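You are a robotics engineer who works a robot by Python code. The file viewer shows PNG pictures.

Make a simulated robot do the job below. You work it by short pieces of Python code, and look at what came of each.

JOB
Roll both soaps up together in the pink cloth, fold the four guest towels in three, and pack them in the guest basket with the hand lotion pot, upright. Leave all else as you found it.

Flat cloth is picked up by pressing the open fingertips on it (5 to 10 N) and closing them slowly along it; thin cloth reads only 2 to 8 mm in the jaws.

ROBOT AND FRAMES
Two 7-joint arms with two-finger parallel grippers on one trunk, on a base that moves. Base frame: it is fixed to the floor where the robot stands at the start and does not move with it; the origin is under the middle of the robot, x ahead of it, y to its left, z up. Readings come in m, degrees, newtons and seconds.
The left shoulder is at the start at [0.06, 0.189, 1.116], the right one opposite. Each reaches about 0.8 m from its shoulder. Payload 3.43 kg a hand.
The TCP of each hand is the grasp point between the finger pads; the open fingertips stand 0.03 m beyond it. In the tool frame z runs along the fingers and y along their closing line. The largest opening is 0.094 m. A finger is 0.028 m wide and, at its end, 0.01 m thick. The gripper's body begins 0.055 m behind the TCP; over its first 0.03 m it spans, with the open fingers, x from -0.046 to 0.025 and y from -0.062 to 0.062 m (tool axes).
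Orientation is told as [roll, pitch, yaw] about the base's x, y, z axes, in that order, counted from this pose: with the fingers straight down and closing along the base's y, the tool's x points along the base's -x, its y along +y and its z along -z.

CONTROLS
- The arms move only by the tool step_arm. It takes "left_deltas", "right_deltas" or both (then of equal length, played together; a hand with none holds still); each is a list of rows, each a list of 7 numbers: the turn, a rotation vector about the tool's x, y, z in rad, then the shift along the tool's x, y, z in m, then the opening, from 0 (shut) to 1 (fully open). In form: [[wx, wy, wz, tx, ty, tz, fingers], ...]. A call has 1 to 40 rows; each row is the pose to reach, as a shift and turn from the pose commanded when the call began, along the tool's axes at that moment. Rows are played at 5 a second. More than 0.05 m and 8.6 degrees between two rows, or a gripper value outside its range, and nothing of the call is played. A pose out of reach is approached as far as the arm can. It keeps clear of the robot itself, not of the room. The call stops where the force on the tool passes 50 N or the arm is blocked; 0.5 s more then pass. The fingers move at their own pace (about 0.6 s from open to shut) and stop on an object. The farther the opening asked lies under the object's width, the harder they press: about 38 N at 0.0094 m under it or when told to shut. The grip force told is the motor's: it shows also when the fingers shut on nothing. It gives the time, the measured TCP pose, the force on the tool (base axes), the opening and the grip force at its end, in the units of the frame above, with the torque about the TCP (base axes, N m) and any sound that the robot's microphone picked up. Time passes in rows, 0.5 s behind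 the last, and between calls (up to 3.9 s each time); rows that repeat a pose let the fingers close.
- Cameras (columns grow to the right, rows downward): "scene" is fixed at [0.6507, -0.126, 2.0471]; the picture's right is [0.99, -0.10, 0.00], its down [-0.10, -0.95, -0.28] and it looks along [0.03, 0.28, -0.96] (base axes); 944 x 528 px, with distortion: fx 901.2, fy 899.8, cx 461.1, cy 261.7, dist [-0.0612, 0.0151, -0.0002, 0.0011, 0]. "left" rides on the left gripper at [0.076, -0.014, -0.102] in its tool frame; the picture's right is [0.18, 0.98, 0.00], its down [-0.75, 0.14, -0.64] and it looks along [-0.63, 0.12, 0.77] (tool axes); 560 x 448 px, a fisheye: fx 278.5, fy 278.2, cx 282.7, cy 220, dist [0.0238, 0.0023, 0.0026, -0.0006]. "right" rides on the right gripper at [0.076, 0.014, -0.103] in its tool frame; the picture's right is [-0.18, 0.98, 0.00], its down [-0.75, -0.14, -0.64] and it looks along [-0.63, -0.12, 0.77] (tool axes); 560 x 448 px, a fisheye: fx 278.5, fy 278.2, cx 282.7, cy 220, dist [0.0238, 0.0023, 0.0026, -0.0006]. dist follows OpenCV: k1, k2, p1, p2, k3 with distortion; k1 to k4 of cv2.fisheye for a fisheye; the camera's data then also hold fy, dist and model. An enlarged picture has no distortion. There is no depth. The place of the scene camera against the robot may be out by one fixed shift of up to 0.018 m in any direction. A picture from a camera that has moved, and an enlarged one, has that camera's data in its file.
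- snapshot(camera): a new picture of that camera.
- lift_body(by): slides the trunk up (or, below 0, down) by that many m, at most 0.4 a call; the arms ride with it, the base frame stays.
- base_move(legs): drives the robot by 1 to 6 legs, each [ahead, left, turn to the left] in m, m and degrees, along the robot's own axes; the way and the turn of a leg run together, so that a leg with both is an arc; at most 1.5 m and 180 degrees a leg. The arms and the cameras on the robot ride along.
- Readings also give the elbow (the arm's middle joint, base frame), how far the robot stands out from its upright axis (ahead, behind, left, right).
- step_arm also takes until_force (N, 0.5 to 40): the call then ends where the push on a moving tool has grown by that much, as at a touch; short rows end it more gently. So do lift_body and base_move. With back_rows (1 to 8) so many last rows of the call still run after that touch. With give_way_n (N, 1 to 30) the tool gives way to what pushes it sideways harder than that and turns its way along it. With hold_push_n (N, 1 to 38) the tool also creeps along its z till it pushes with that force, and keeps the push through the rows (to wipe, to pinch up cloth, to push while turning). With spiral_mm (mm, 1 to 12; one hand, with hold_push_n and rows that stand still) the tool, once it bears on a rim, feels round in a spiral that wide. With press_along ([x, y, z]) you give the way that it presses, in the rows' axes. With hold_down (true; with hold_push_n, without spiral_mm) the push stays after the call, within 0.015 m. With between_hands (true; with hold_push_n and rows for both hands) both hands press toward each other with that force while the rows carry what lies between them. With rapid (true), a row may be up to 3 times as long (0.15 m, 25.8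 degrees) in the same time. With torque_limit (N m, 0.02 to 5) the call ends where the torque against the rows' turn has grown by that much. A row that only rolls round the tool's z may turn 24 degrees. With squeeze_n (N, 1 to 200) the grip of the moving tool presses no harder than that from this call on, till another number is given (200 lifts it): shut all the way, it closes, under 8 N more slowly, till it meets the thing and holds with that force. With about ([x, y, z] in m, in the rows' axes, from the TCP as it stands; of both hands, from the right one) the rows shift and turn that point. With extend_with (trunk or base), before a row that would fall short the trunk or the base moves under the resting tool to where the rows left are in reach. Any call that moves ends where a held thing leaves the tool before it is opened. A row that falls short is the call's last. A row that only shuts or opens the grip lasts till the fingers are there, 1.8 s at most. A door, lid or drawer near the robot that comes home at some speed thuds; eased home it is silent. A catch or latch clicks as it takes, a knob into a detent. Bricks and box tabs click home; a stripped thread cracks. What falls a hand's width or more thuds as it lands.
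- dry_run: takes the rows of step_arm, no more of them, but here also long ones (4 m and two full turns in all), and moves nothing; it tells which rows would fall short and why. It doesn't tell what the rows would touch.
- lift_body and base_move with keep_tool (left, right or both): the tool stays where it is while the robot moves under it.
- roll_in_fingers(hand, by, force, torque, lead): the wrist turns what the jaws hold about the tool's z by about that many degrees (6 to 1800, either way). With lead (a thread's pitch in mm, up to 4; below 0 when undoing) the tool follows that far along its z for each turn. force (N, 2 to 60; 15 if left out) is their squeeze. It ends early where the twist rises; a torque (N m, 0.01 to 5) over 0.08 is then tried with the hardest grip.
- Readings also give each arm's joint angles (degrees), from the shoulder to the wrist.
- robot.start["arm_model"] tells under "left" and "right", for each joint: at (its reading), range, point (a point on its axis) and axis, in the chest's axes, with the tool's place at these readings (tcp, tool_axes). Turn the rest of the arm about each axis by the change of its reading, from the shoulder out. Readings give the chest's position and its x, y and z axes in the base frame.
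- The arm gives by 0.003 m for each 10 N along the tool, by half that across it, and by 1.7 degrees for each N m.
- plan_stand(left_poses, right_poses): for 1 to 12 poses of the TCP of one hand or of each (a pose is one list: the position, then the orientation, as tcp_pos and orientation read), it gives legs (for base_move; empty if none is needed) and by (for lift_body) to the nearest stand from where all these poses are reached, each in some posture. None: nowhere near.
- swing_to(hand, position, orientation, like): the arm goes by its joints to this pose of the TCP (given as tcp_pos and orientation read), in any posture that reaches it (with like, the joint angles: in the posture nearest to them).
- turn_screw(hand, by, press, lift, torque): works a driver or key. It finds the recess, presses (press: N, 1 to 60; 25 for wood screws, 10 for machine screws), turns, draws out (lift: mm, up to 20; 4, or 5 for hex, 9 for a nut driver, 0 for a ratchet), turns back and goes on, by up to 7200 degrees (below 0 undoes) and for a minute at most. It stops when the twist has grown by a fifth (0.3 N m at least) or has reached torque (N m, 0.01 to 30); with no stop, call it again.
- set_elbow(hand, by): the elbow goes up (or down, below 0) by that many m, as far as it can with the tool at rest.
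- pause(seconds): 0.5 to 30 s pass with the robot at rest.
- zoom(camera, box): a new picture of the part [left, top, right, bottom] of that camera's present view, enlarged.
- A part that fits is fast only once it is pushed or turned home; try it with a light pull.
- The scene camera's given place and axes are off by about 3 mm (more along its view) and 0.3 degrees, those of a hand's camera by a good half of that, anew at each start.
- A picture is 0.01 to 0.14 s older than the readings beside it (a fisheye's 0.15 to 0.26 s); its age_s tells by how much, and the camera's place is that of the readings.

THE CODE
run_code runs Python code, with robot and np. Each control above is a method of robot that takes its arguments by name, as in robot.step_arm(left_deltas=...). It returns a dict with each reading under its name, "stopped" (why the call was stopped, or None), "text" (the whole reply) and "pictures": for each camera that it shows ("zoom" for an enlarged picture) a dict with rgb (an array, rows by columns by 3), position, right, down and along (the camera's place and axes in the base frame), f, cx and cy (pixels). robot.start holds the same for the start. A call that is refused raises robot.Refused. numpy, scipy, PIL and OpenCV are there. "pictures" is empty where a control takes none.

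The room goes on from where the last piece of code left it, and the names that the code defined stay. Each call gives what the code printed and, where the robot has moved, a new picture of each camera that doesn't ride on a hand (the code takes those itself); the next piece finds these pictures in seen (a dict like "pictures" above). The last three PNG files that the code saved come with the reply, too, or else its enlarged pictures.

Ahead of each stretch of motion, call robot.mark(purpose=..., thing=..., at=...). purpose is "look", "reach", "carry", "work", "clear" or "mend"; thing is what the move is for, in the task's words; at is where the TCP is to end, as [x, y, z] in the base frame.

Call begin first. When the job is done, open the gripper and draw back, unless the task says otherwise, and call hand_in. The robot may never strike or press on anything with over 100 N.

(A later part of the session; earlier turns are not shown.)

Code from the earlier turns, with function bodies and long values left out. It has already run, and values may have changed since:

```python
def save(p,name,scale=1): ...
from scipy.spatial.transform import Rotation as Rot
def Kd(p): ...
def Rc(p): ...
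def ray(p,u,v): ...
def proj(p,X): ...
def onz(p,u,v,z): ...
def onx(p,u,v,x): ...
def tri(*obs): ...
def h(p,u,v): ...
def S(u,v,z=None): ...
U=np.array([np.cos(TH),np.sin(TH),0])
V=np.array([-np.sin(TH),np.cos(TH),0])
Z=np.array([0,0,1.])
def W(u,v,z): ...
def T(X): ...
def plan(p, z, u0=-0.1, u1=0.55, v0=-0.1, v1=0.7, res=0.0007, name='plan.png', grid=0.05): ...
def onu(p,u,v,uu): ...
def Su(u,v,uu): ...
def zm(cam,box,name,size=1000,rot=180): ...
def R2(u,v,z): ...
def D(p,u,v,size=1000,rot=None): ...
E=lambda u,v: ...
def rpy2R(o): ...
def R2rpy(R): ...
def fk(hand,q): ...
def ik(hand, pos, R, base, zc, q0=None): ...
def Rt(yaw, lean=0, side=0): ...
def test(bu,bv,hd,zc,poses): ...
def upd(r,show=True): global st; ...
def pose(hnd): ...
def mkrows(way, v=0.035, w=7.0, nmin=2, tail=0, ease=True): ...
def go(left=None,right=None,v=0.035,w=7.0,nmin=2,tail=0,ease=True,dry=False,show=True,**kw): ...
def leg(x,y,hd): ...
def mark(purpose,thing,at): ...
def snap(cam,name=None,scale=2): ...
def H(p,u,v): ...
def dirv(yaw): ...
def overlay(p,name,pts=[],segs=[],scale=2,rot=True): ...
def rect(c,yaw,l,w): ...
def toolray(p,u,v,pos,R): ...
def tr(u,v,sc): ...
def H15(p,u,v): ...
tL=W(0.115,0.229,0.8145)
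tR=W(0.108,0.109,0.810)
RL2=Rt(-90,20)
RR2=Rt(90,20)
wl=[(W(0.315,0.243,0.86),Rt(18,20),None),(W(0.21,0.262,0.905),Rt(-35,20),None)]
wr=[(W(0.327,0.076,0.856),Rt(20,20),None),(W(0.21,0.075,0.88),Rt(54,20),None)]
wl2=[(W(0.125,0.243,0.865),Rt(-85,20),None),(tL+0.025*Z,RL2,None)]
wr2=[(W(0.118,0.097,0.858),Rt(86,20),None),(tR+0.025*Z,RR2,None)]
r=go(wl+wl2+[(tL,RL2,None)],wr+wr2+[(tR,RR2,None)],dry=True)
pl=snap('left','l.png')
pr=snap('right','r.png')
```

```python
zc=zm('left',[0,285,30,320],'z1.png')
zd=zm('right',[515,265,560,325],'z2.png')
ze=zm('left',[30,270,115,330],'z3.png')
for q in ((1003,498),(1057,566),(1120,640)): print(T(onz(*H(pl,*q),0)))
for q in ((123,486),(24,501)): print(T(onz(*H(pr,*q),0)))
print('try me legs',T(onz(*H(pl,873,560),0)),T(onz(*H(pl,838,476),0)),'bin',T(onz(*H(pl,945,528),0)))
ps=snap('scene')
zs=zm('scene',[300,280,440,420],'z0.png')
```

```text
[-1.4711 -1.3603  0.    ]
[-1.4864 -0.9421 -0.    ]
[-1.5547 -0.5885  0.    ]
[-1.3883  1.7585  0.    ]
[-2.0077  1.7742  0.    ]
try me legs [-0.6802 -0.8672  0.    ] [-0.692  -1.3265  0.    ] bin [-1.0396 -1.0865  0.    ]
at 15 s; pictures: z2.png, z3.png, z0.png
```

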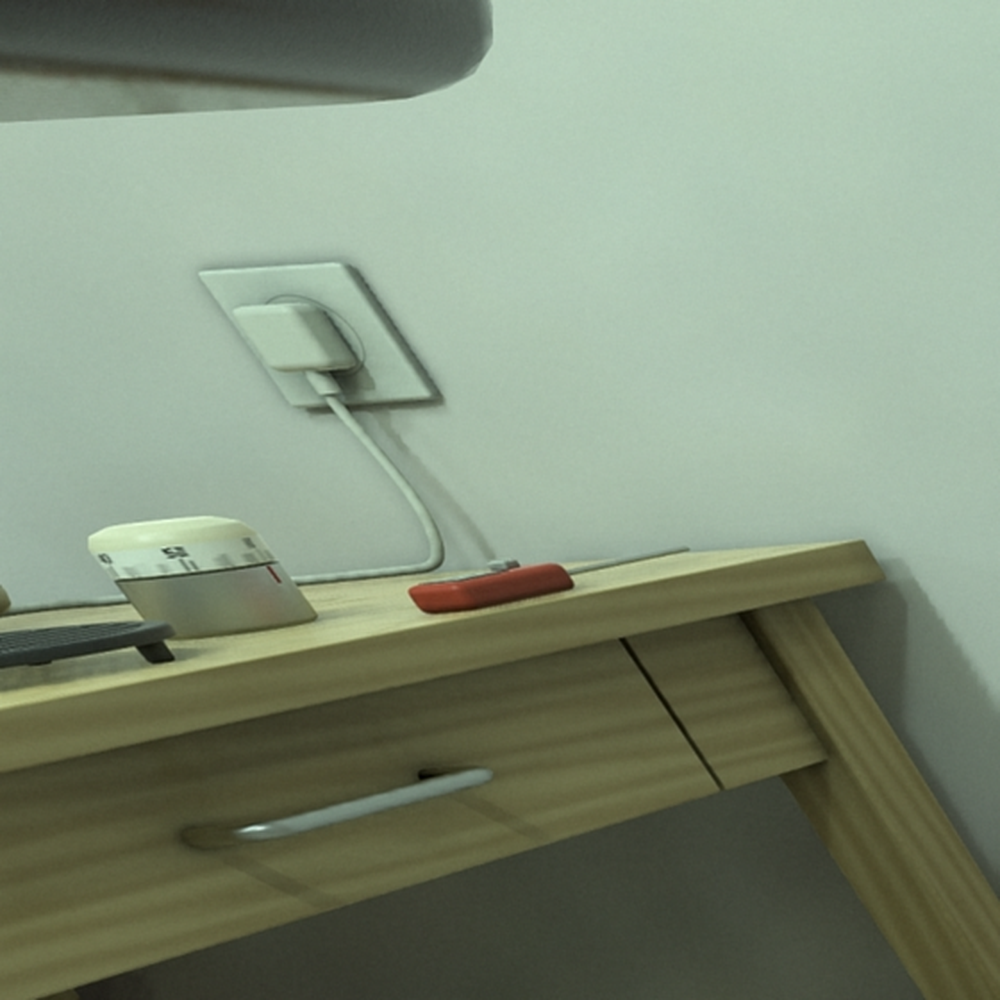

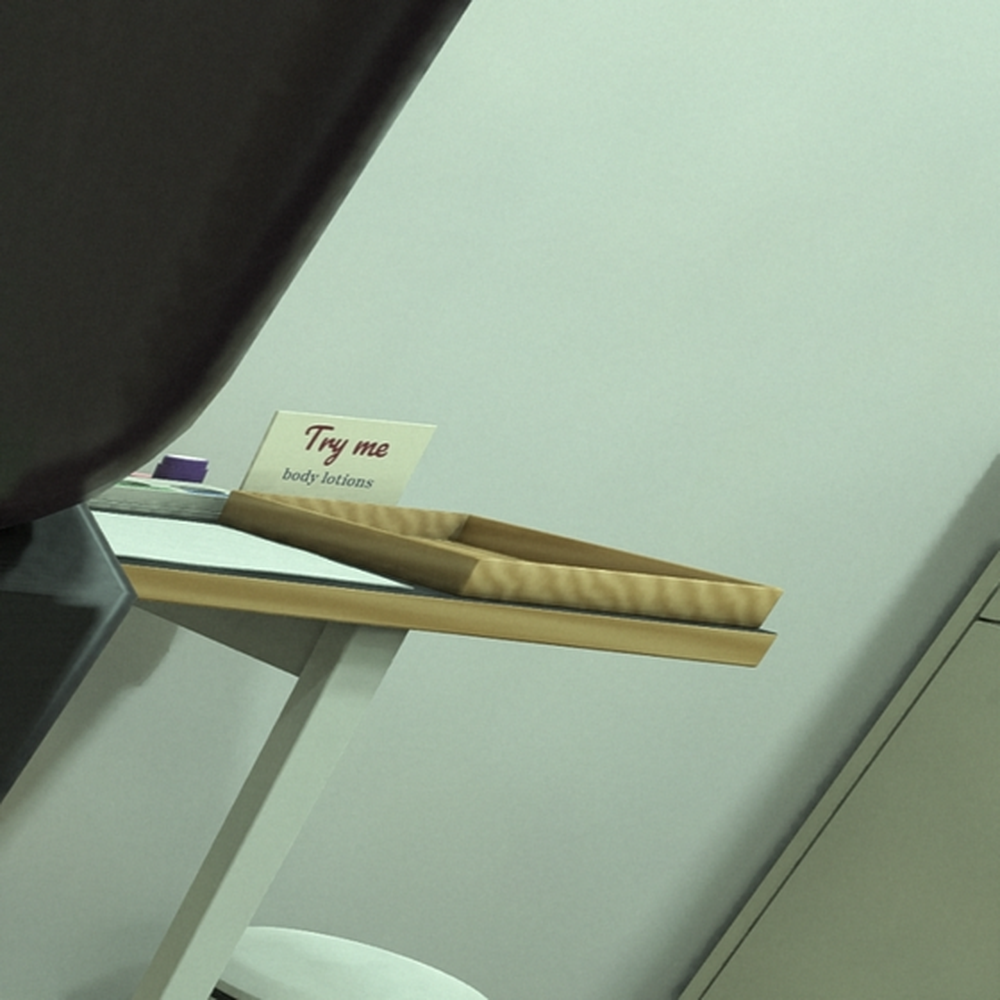

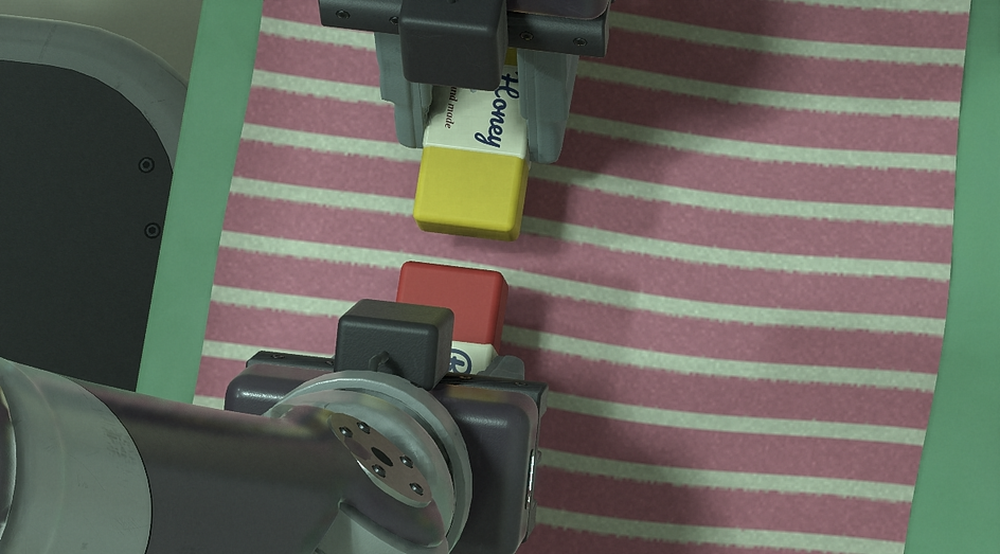

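View /workdir/runs/start0/z1.png

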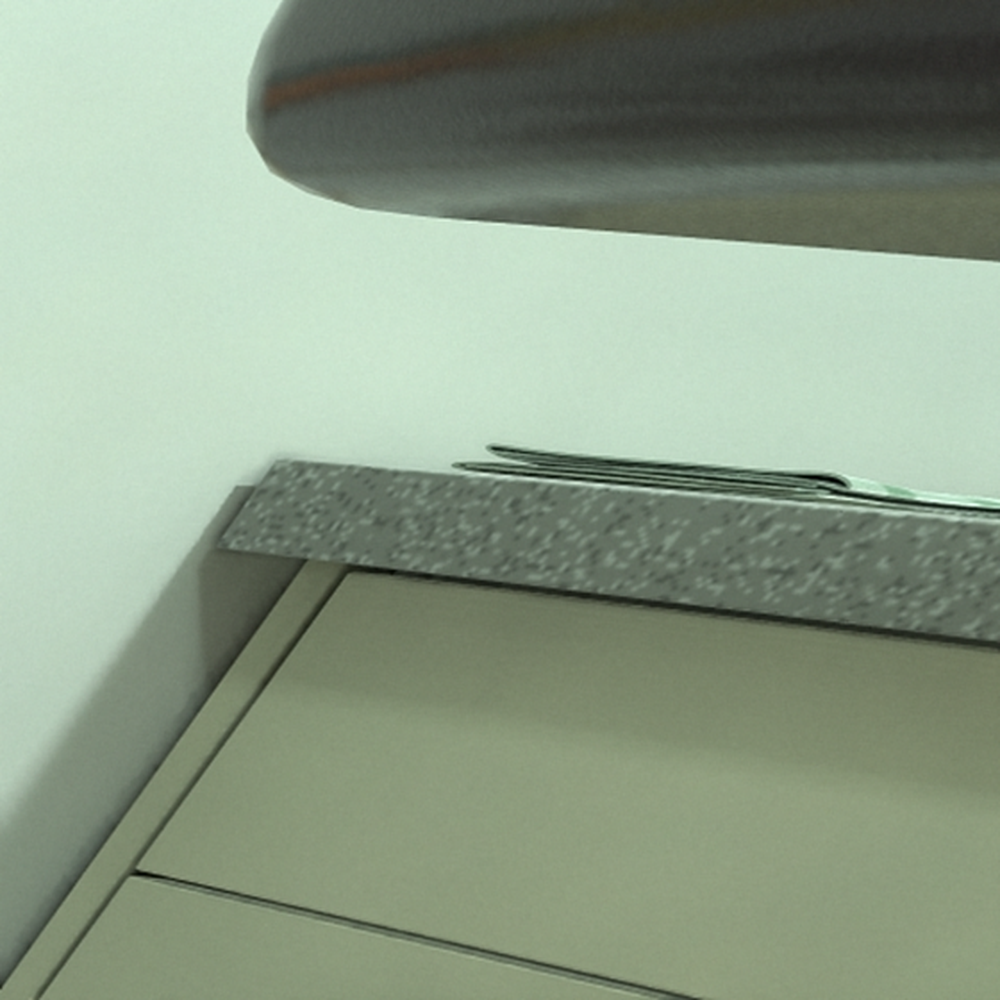

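```python
for q in ((414,220),(519,233),(400,262),(508,271)): print(T(onz(*D(zs,*q),0.822)))
for q in ((248,50),(222,240),(197,390),(965,50),(948,300),(910,540)): print('edge',T(onz(*D(zs,*q),0.773)))
print('right edge by right cam',T(onz(*H(pr,520,883),0.773)),T(onz(*H(pr,700,862),0.773)),'near',T(onz(*H(pr,270,680),0.773)))
print('near edge by left cam',T(onz(*H(pl,826,690),0.777)))
print('rim by left cam',T(onz(*H(pl,735,880),0.83)),T(onz(*H(pl,400,810),0.83)),T(pl['position']))
```

```text
[0.0975 0.179  0.822 ]
[0.1349 0.1788 0.822 ]
[0.095  0.1636 0.822 ]
[0.133  0.1649 0.822 ]
edge [0.0191 0.2445 0.773 ]
edge [0.0216 0.1727 0.773 ]
edge [0.0219 0.1173 0.773 ]
edge [0.2833 0.2761 0.773 ]
edge [0.2874 0.1821 0.773 ]
edge [0.2836 0.0945 0.773 ]
right edge by right cam [0.0858 0.043  0.773 ] [0.1263 0.0386 0.773 ] near [0.0148 0.113  0.773 ]
near edge by left cam [0.0241 0.2291 0.777 ]
rim by left cam [0.0741 0.3083 0.83  ] [0.1225 0.3061 0.83  ] [0.1007 0.3349 0.9098]
at 15 s; pictures: none, as the robot has not moved
```

```python
tL=W(0.121,0.2235,0.8155);tR=W(0.117,0.1145,0.8105)
mark('carry','soaps',tL)
go([(tL+0.006*Z,RL2,None),(tL,RL2,None)],[(tR+0.006*Z,RR2,None),(tR,RR2,None)],v=[0.015,0.005])
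pl=snap('left','l.png',1.5);pr=snap('right','r.png',1.5)
```

```text
t 16.0 stopped None
  left T [0.1203 0.2236 0.8155] rpy [0.4, -20.1, -102.5] F [-0.7, 0.4, -0.5] w 0.0353 gf 18.1 q [-10.6, 31.9, 47.3, 79.9, 51.3, 25.5, -127.3]
  right T [0.1171 0.1143 0.8114] rpy [0.1, -19.9, 77.4] F [0.9, -0.6, 2.3] w 0.0353 gf 18.3 q [-9.2, 30.3, 51.0, 77.8, 50.0, 26.0, -126.9]
   left joints allow a turn about the tool's z of: [60.0, -310.0] | right joints allow a turn about the tool's z of: [320.0, -60.0]
at 16 s; pictures: scene, l.png, r.png
```

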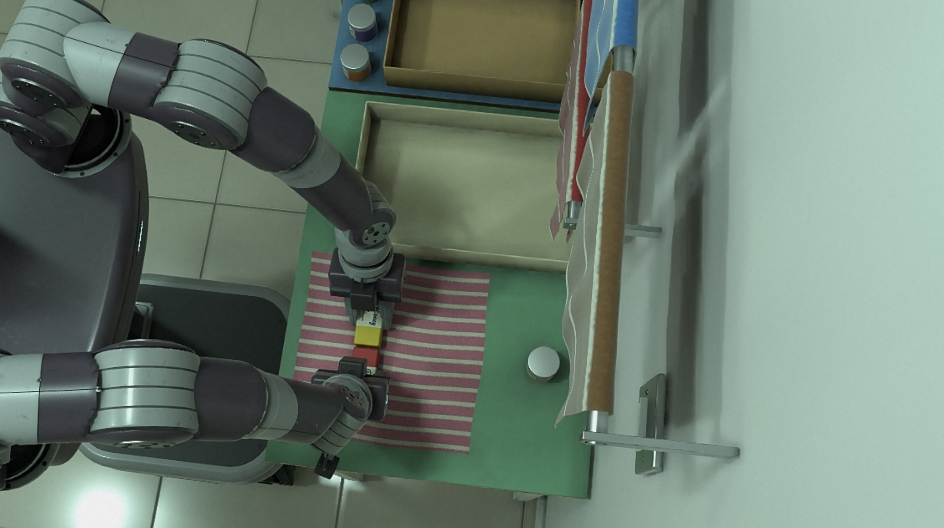

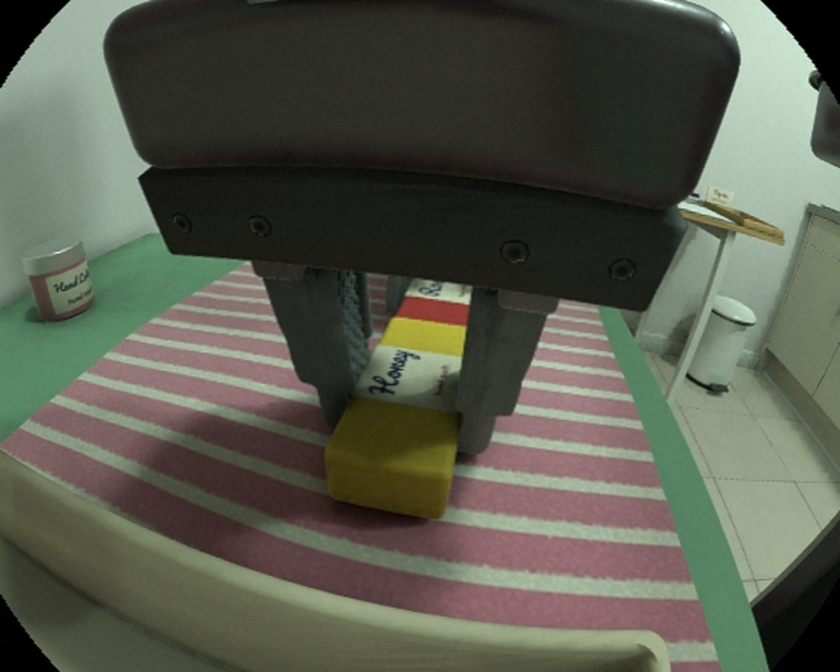

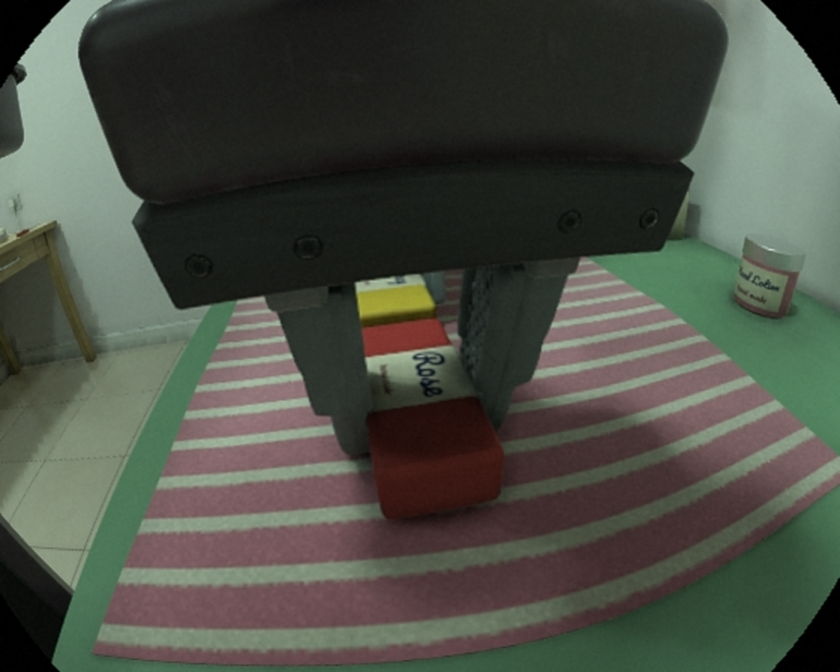

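```python
mark('clear','soaps',tL+0.03*Z)
go([(pose('left')[0]-0.001*Z,None,0.049)],[(pose('right')[0]+0.0005*Z,None,0.049)],nmin=2,show=False)
RL3=Rt(-90,0);RR3=Rt(90,0)
hL=W(0.046,0.252,0.822);hR=W(0.037,0.088,0.818)
wl=[(W(0.115,0.233,0.848),Rt(-90,17),0.049),(W(0.065,0.248,0.846),Rt(-90,6),0.04),(hL,RL3,0.036)]
wr=[(W(0.111,0.105,0.843),Rt(90,17),0.049),(W(0.058,0.092,0.841),Rt(90,6),0.04),(hR,RR3,0.036)]
r=go(wl,wr,dry=True,v=0.025)
if 'every row is in reach' in r['text']:
    mark('reach','pink cloth',hL-0.018*Z)
    go(wl,wr,v=0.025)
    pl=snap('left');pr=snap('right')
    def foot(hnd,z,g):
        p,R=pose(hnd);p=p+R[:,2]*(z-p[2])/R[2,2];sg=[]
        for s in (1,-1):
            c=[p+R[:,0]*a+R[:,1]*s*b for a,b in ((0.014,g/2),(-0.014,g/2),(-0.014,g/2+0.01),(0.014,g/2+0.01))];sg+=[(c[i],c[(i+1)%4]) for i in range(4)]
        return sg
    overlay(pl,'l.png',[],foot('left',0.777,0.036));overlay(pr,'r.png',[],foot('right',0.774,0.036))
```

```text
7 rows; every row is in reach
t 18.7 stopped None
  left T [0.0455 0.252  0.8218] rpy [-0.3, -0.1, -102.7] F [0.1, -0.2, 0.1] w 0.0372 gf 0.0 q [-20.3, 31.7, 33.2, 106.6, 1.2, 8.7, -71.3]
  right T [0.0367 0.0884 0.8175] rpy [0.0, 0.0, 77.6] F [0.1, 0.2, -0.1] w 0.0363 gf 0.0 q [-19.9, 31.3, 34.3, 108.3, -0.5, 6.0, -69.5]
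   left joints allow a turn about the tool's z of: [100.0, -240.0] | right joints allow a turn about the tool's z of: [240.0, -100.0]
at 19 s; pictures: scene, l.png, r.png
```

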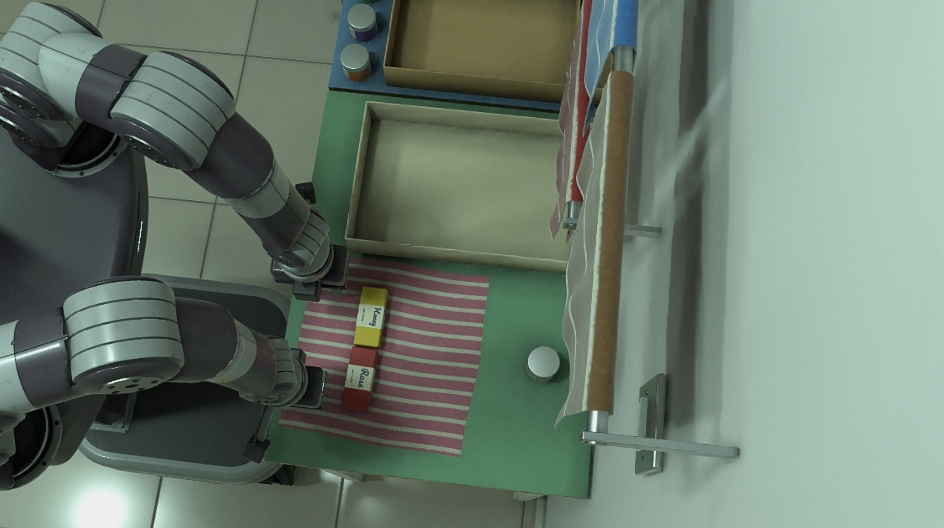

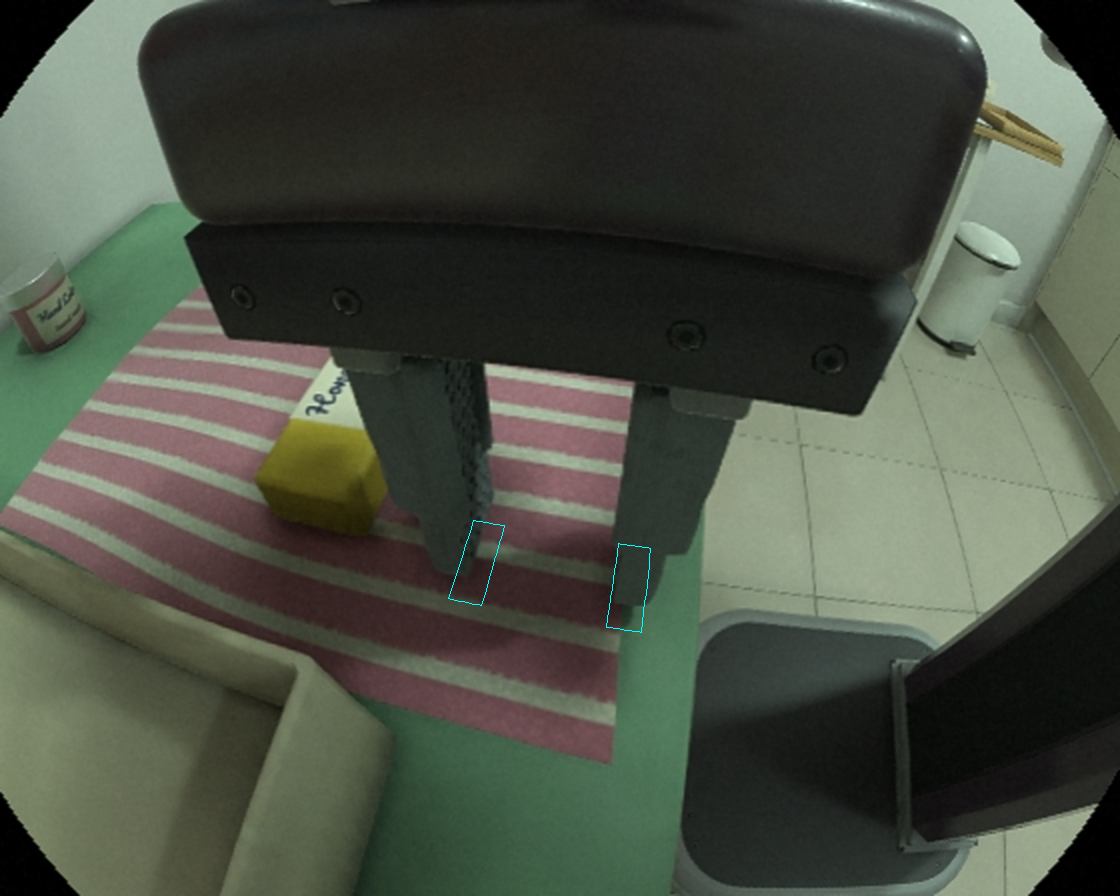

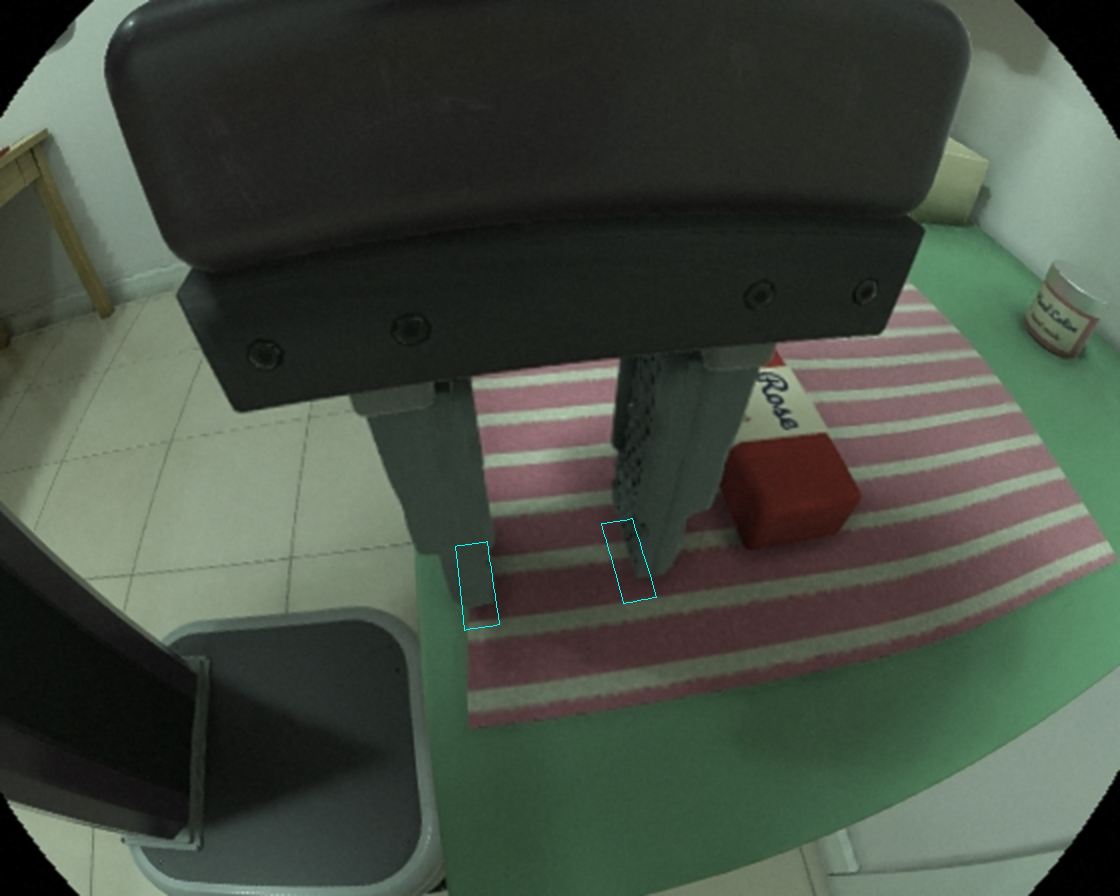

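```python
mark('reach','pink cloth',W(0.048,0.252,0.806))
go([(W(0.048,0.252,0.809),RL3,0.036)],[(W(0.0345,0.088,0.805),RR3,0.036)],v=0.008)
```

```text
t 20.1 stopped None
  left T [0.049  0.2523 0.8113] rpy [0.2, -0.1, -102.8] F [-1.1, -1.5, 6.7] w 0.0363 gf 0.1 q [-20.2, 33.7, 33.6, 104.9, 0.2, 7.5, -70.5]
  right T [0.0356 0.0878 0.8091] rpy [0.2, 0.1, 77.5] F [0.6, -0.4, 10.3] w 0.0363 gf 0.0 q [-19.9, 32.8, 34.8, 107.3, 0.0, 5.3, -70.0]
   left joints allow a turn about the tool's z of: [100.0, -240.0] | right joints allow a turn about the tool's z of: [360.0, -260.0]
at 20 s; pictures: scene
```

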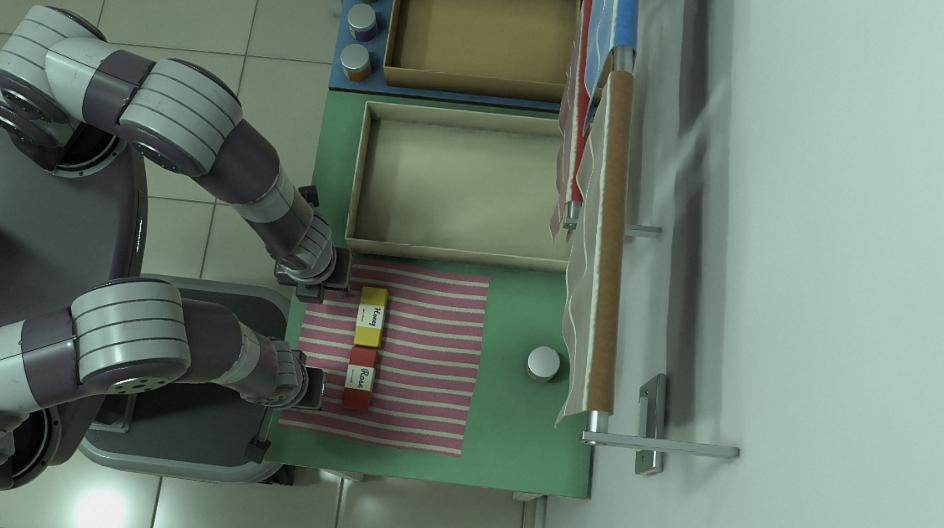

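```python
mark('work','pink cloth',pose('left')[0]+0.016*U)
go([(pose('left')[0]+0.015*U,None,0.0)],[(pose('right')[0]+0.015*U+0.001*Z,None,0.0)],nmin=8,ease=False,tail=2)
pl=snap('left','l.png');pr=snap('right','r.png')
```

```text
t 22.4 stopped None
  left T [0.0628 0.2525 0.8112] rpy [0.0, -0.1, -102.6] F [-1.3, 0.0, 5.1] w 0.0019 gf 19.6 q [-19.2, 35.2, 32.3, 102.5, 0.3, 9.9, -71.4]
  right T [0.0489 0.0875 0.8092] rpy [0.1, 0.2, 77.1] F [-1.8, 0.1, 8.4] w 0.0019 gf 19.8 q [-19.0, 34.1, 33.6, 105.1, -1.0, 7.3, -69.4]
   left joints allow a turn about the tool's z of: [100.0, -240.0] | right joints allow a turn about the tool's z of: [240.0, -100.0]
at 22 s; pictures: scene, l.png, r.png
```

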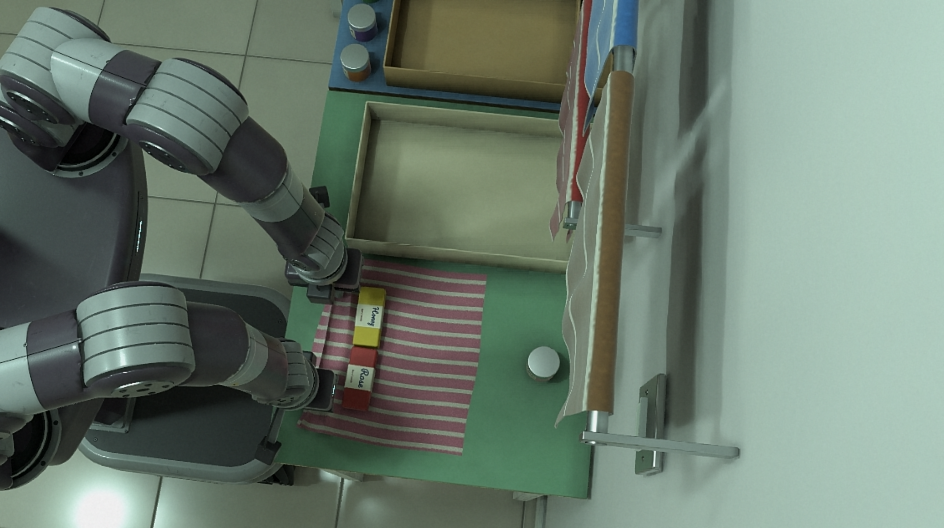

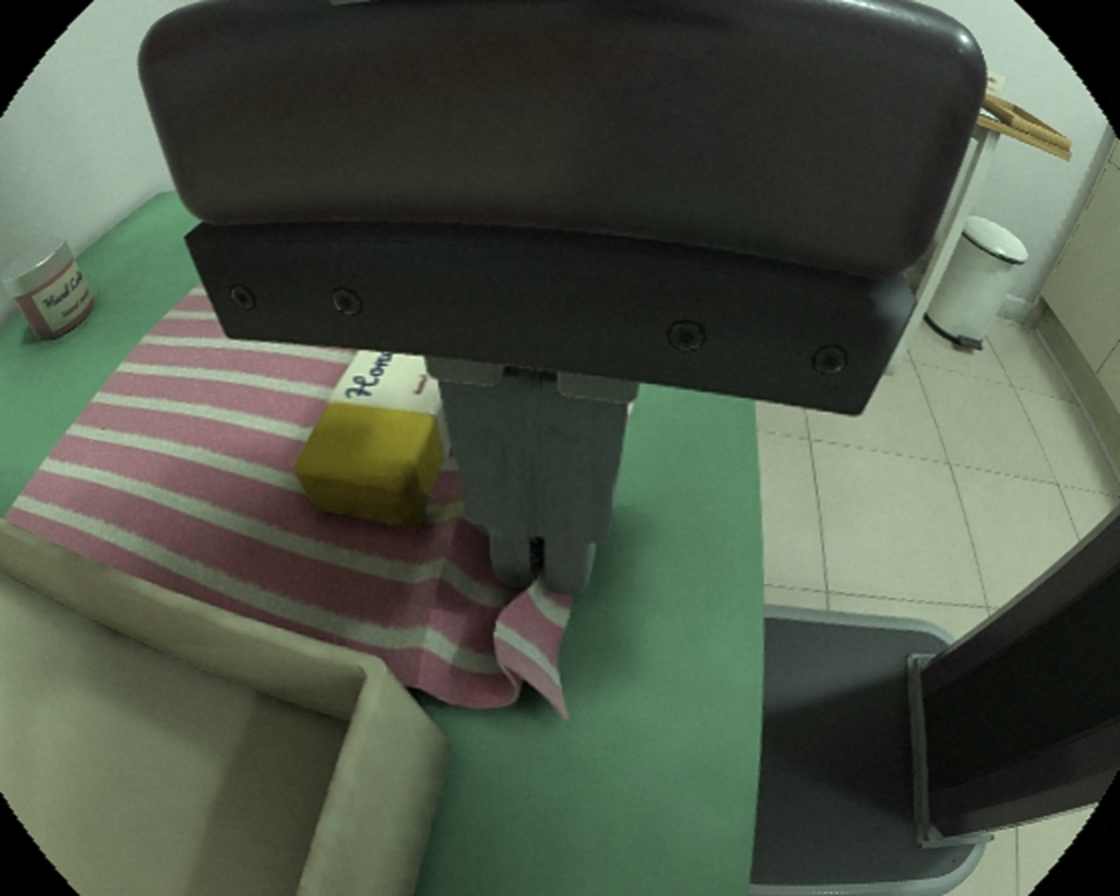

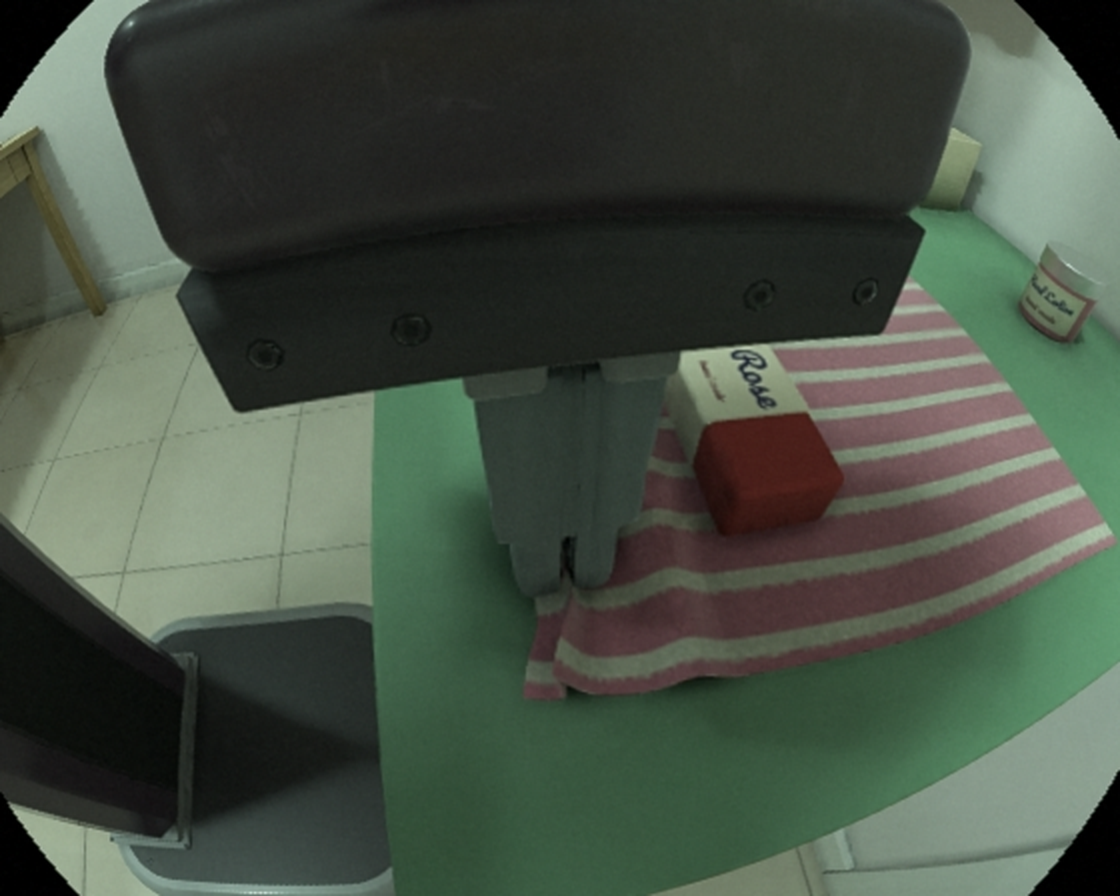

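```python
zl=zm('left',[240,80,400,240],'z1.png');zr=zm('right',[160,80,320,240],'z2.png');zs=zm('scene',[270,260,440,450],'z3.png',1400)
print(T(onz(*H(pl,420,527),0.777)),T(onz(*H(pl,320,512),0.777)),T(onz(*H(pr,725,535),0.774)),T(onz(*H(pr,820,519),0.774)))
```

```text
[0.1027 0.251  0.777 ] [0.1362 0.2527 0.777 ] [0.1006 0.0844 0.774 ] [0.1342 0.0827 0.774 ]
at 22 s; pictures: z1.png, z2.png, z3.png
```

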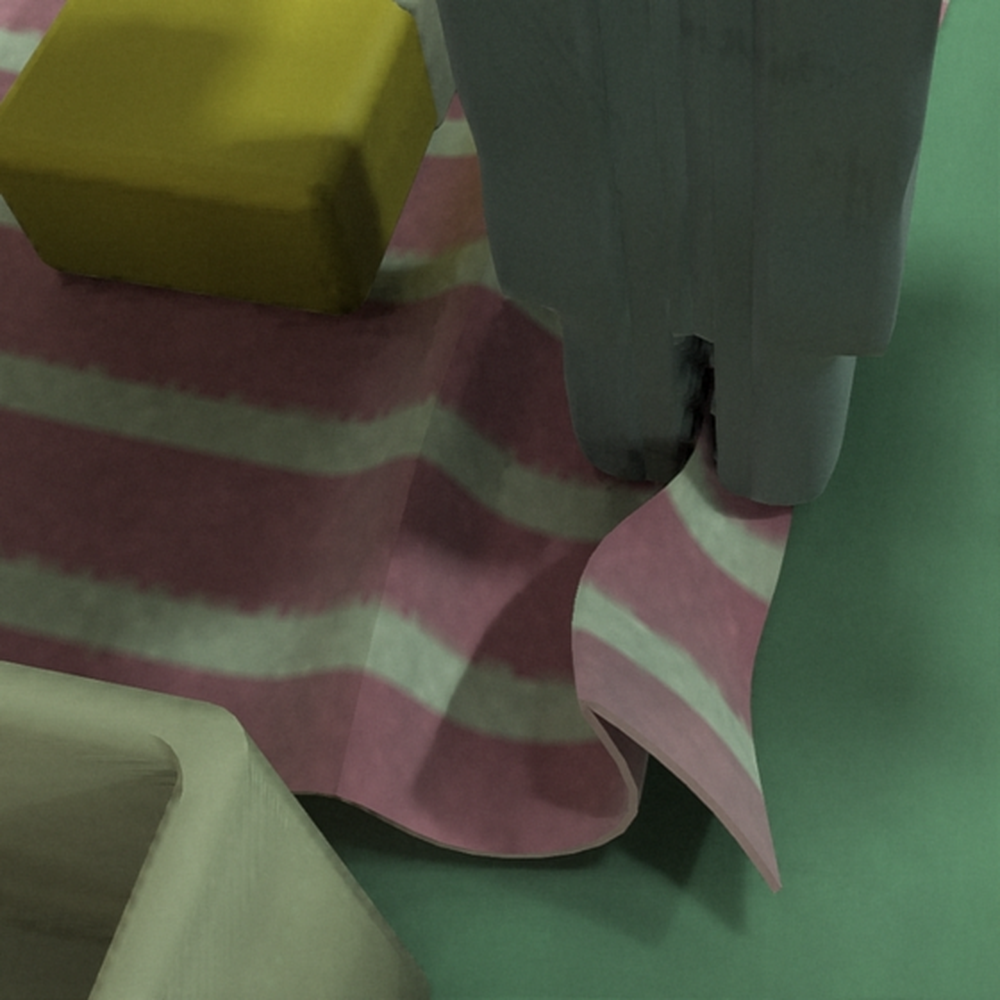

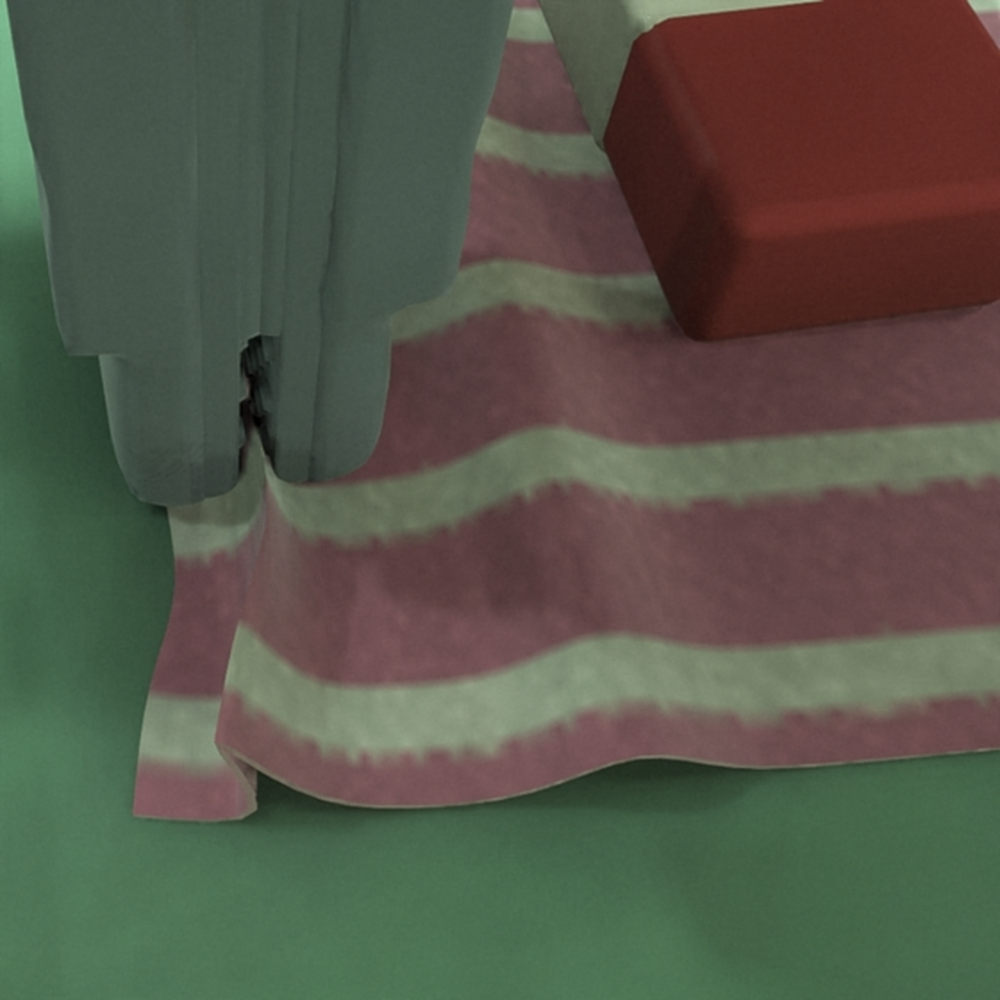

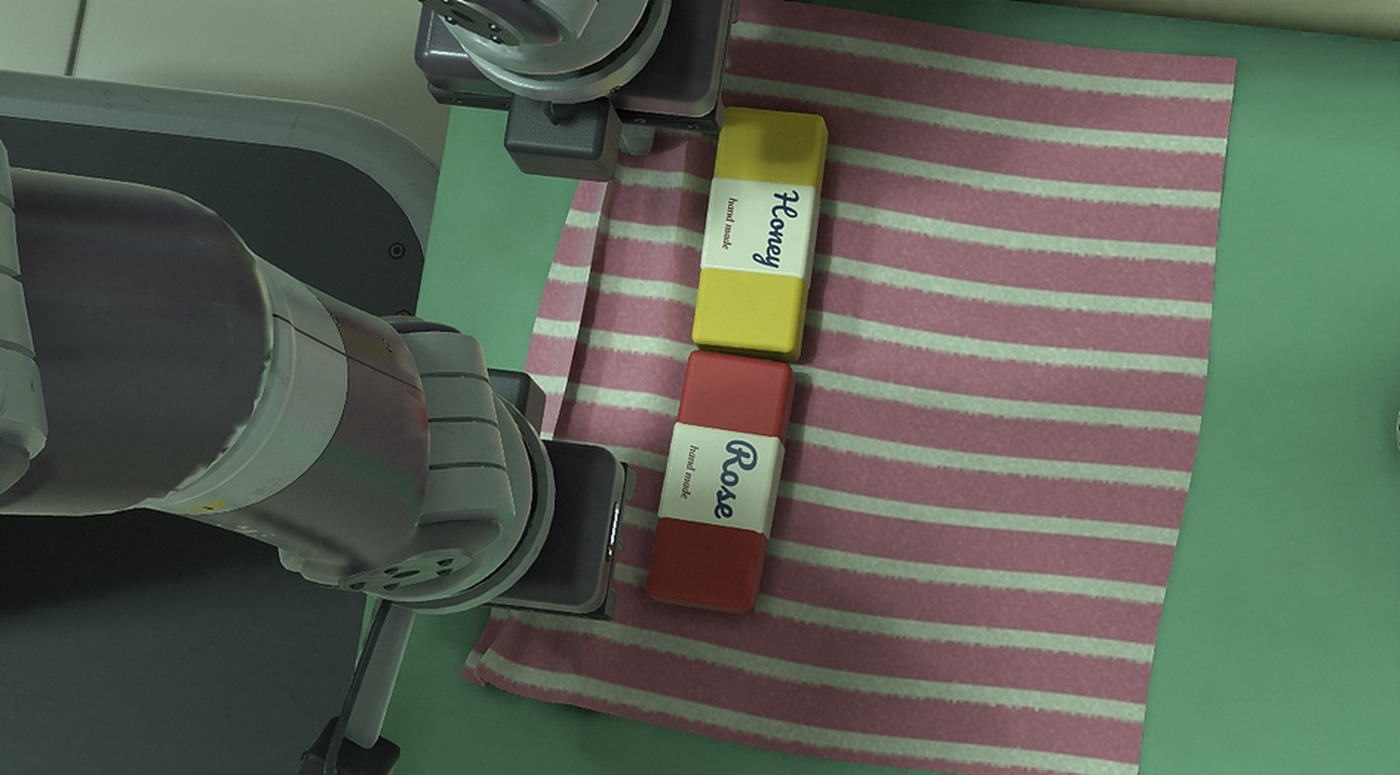

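```python
TIP=0.032
def tiltu(R,deg): return Rot.from_rotvec(V*np.radians(deg)).as_matrix()@R
def tp(u,v,z,R,g=None): return (W(u,v,z)-TIP*R[:,2],R,g)
wl=[tp(0.066,0.252,0.799,tiltu(RL3,3)),tp(0.086,0.252,0.817,tiltu(RL3,11)),tp(0.118,0.252,0.816,tiltu(RL3,21))]
wr=[tp(0.054,0.088,0.799,tiltu(RR3,3)),tp(0.080,0.088,0.819,tiltu(RR3,11)),tp(0.124,0.088,0.813,tiltu(RR3,21))]
r=go(wl,wr,dry=True,v=0.012,w=4)
if 'every row is in reach' in r['text']:
    mark('work','pink cloth',wl[-1][0])
    go(wl,wr,v=0.012,w=4)
    zl=zm('left',[180,60,380,260],'z1.png',800);zr=zm('right',[180,60,380,260],'z2.png',800);zs=zm('scene',[270,260,440,450],'z3.png',1200)
```

```text
11 rows; every row is in reach
t 25.0 stopped None
  left T [0.1298 0.2517 0.8438] rpy [-20.7, 0.0, -102.6] F [1.0, -0.2, -0.6] w 0.0019 gf 19.6 q [-13.8, 52.0, 16.5, 77.7, 5.9, 53.9, -80.7]
  right T [0.1361 0.0879 0.8404] rpy [20.8, -0.3, 77.5] F [1.1, 0.6, 0.8] w 0.0019 gf 19.2 q [-12.5, 53.3, 15.8, 76.8, 5.8, 54.4, -81.7]
   left joints allow a turn about the tool's z of: [90.0, -250.0] | right joints allow a turn about the tool's z of: [250.0, -90.0]
at 25 s; pictures: scene, z1.png, z2.png, z3.png
```

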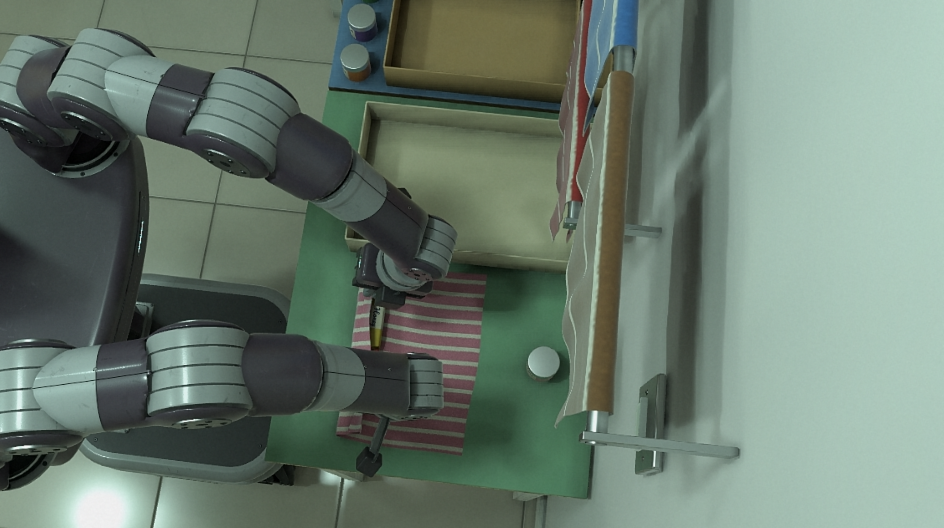

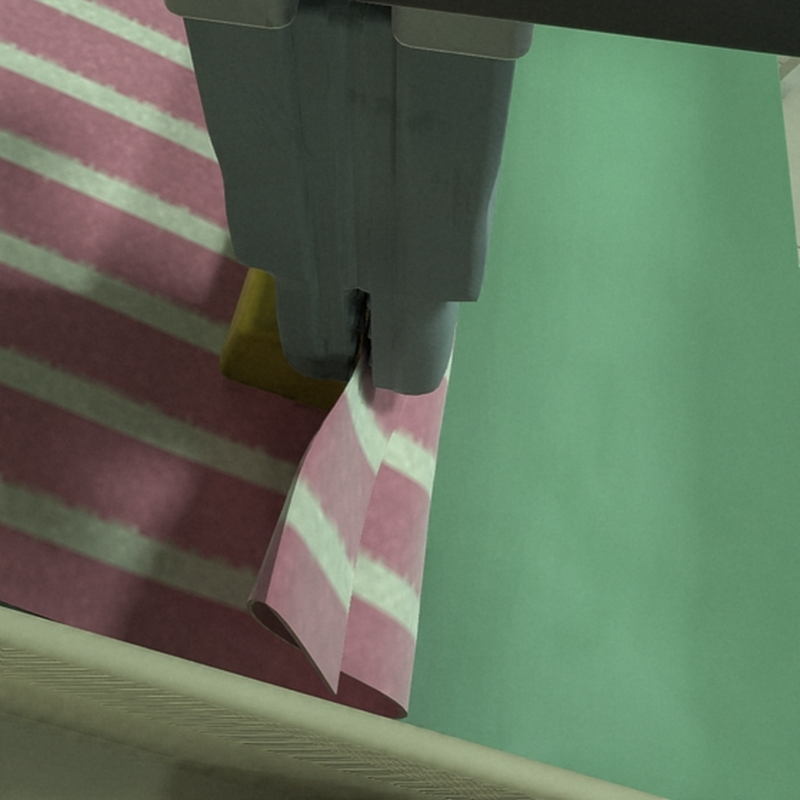

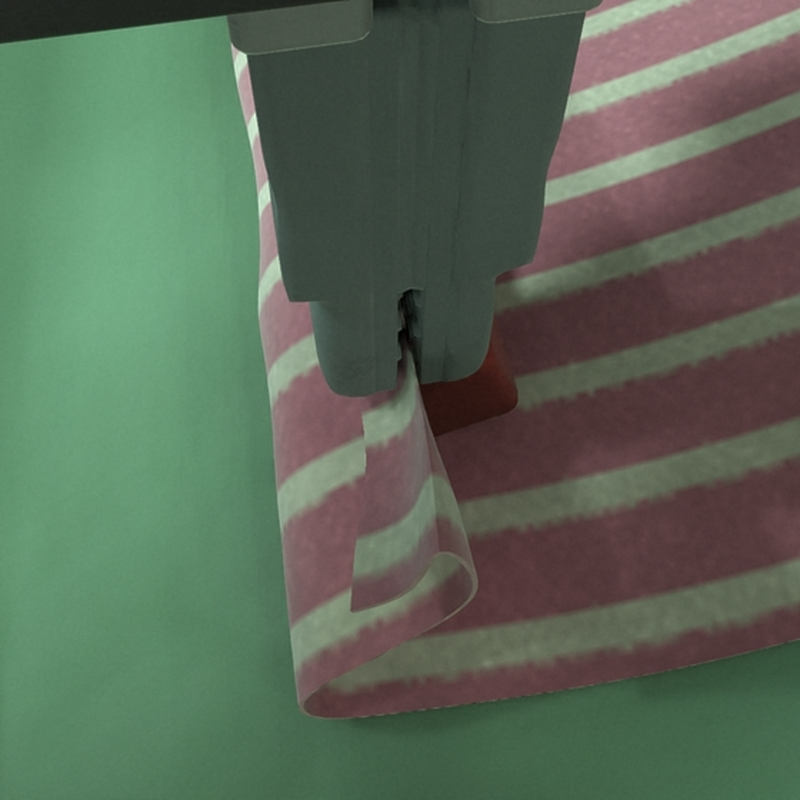

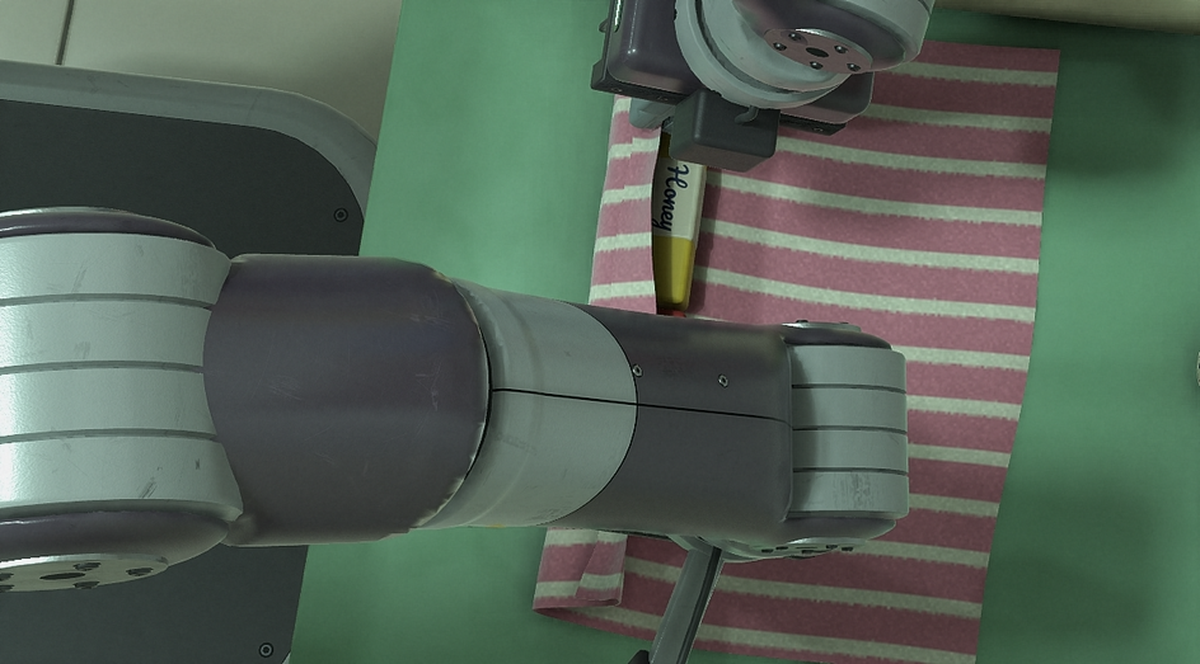

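```python
wl=[tp(0.127,0.252,0.811,tiltu(RL3,17),0.0)]
wr=[tp(0.131,0.088,0.808,tiltu(RR3,17),0.0)]
go(wl,wr,v=0.005,w=3,show=True)
wl=[tp(0.129,0.252,0.815,tiltu(RL3,16),0.02),tp(0.140,0.252,0.835,tiltu(RL3,10),0.03),tp(0.165,0.252,0.85,tiltu(RL3,4),0.036)]
wr=[tp(0.133,0.088,0.812,tiltu(RR3,16),0.02),tp(0.143,0.088,0.832,tiltu(RR3,10),0.03),tp(0.165,0.088,0.847,tiltu(RR3,4),0.036)]
mark('clear','pink cloth',wl[-1][0])
go(wl,wr,v=[0.002,0.01,0.02],w=4)
pl=snap('left','l.png');pr=snap('right','r.png');zs=zm('scene',[270,260,440,450],'z3.png',1200)
```

```text
t 26.2 stopped None
  left T [0.1365 0.2523 0.842 ] rpy [-17.1, -0.1, -102.6] F [0.8, 0.0, -0.5] w 0.0019 gf 19.4 q [-13.9, 50.6, 17.4, 79.0, 5.3, 49.6, -80.5]
  right T [0.1403 0.0889 0.838 ] rpy [17.2, 0.0, 77.5] F [0.8, 0.5, 0.5] w 0.0019 gf 19.4 q [-12.9, 51.6, 16.9, 78.6, 5.0, 49.7, -80.7]
   left joints allow a turn about the tool's z of: [90.0, -250.0] | right joints allow a turn about the tool's z of: [250.0, -90.0]
t 28.2 stopped None
  left T [0.1671 0.2511 0.8814] rpy [-4.0, 0.5, -102.6] F [0.2, 0.2, -0.2] w 0.0344 gf 0.2 q [-14.8, 41.4, 18.6, 84.5, 0.8, 39.3, -76.2]
  right T [0.1674 0.0872 0.879 ] rpy [3.9, -0.1, 77.6] F [0.1, 0.1, 0.1] w 0.0344 gf 0.1 q [-13.3, 41.2, 18.7, 85.5, 1.6, 38.2, -77.9]
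   left joints allow a turn about the tool's z of: [90.0, -240.0] | right joints allow a turn about the tool's z of: [250.0, -90.0]
at 28 s; pictures: scene, l.png, r.png, z3.png
```

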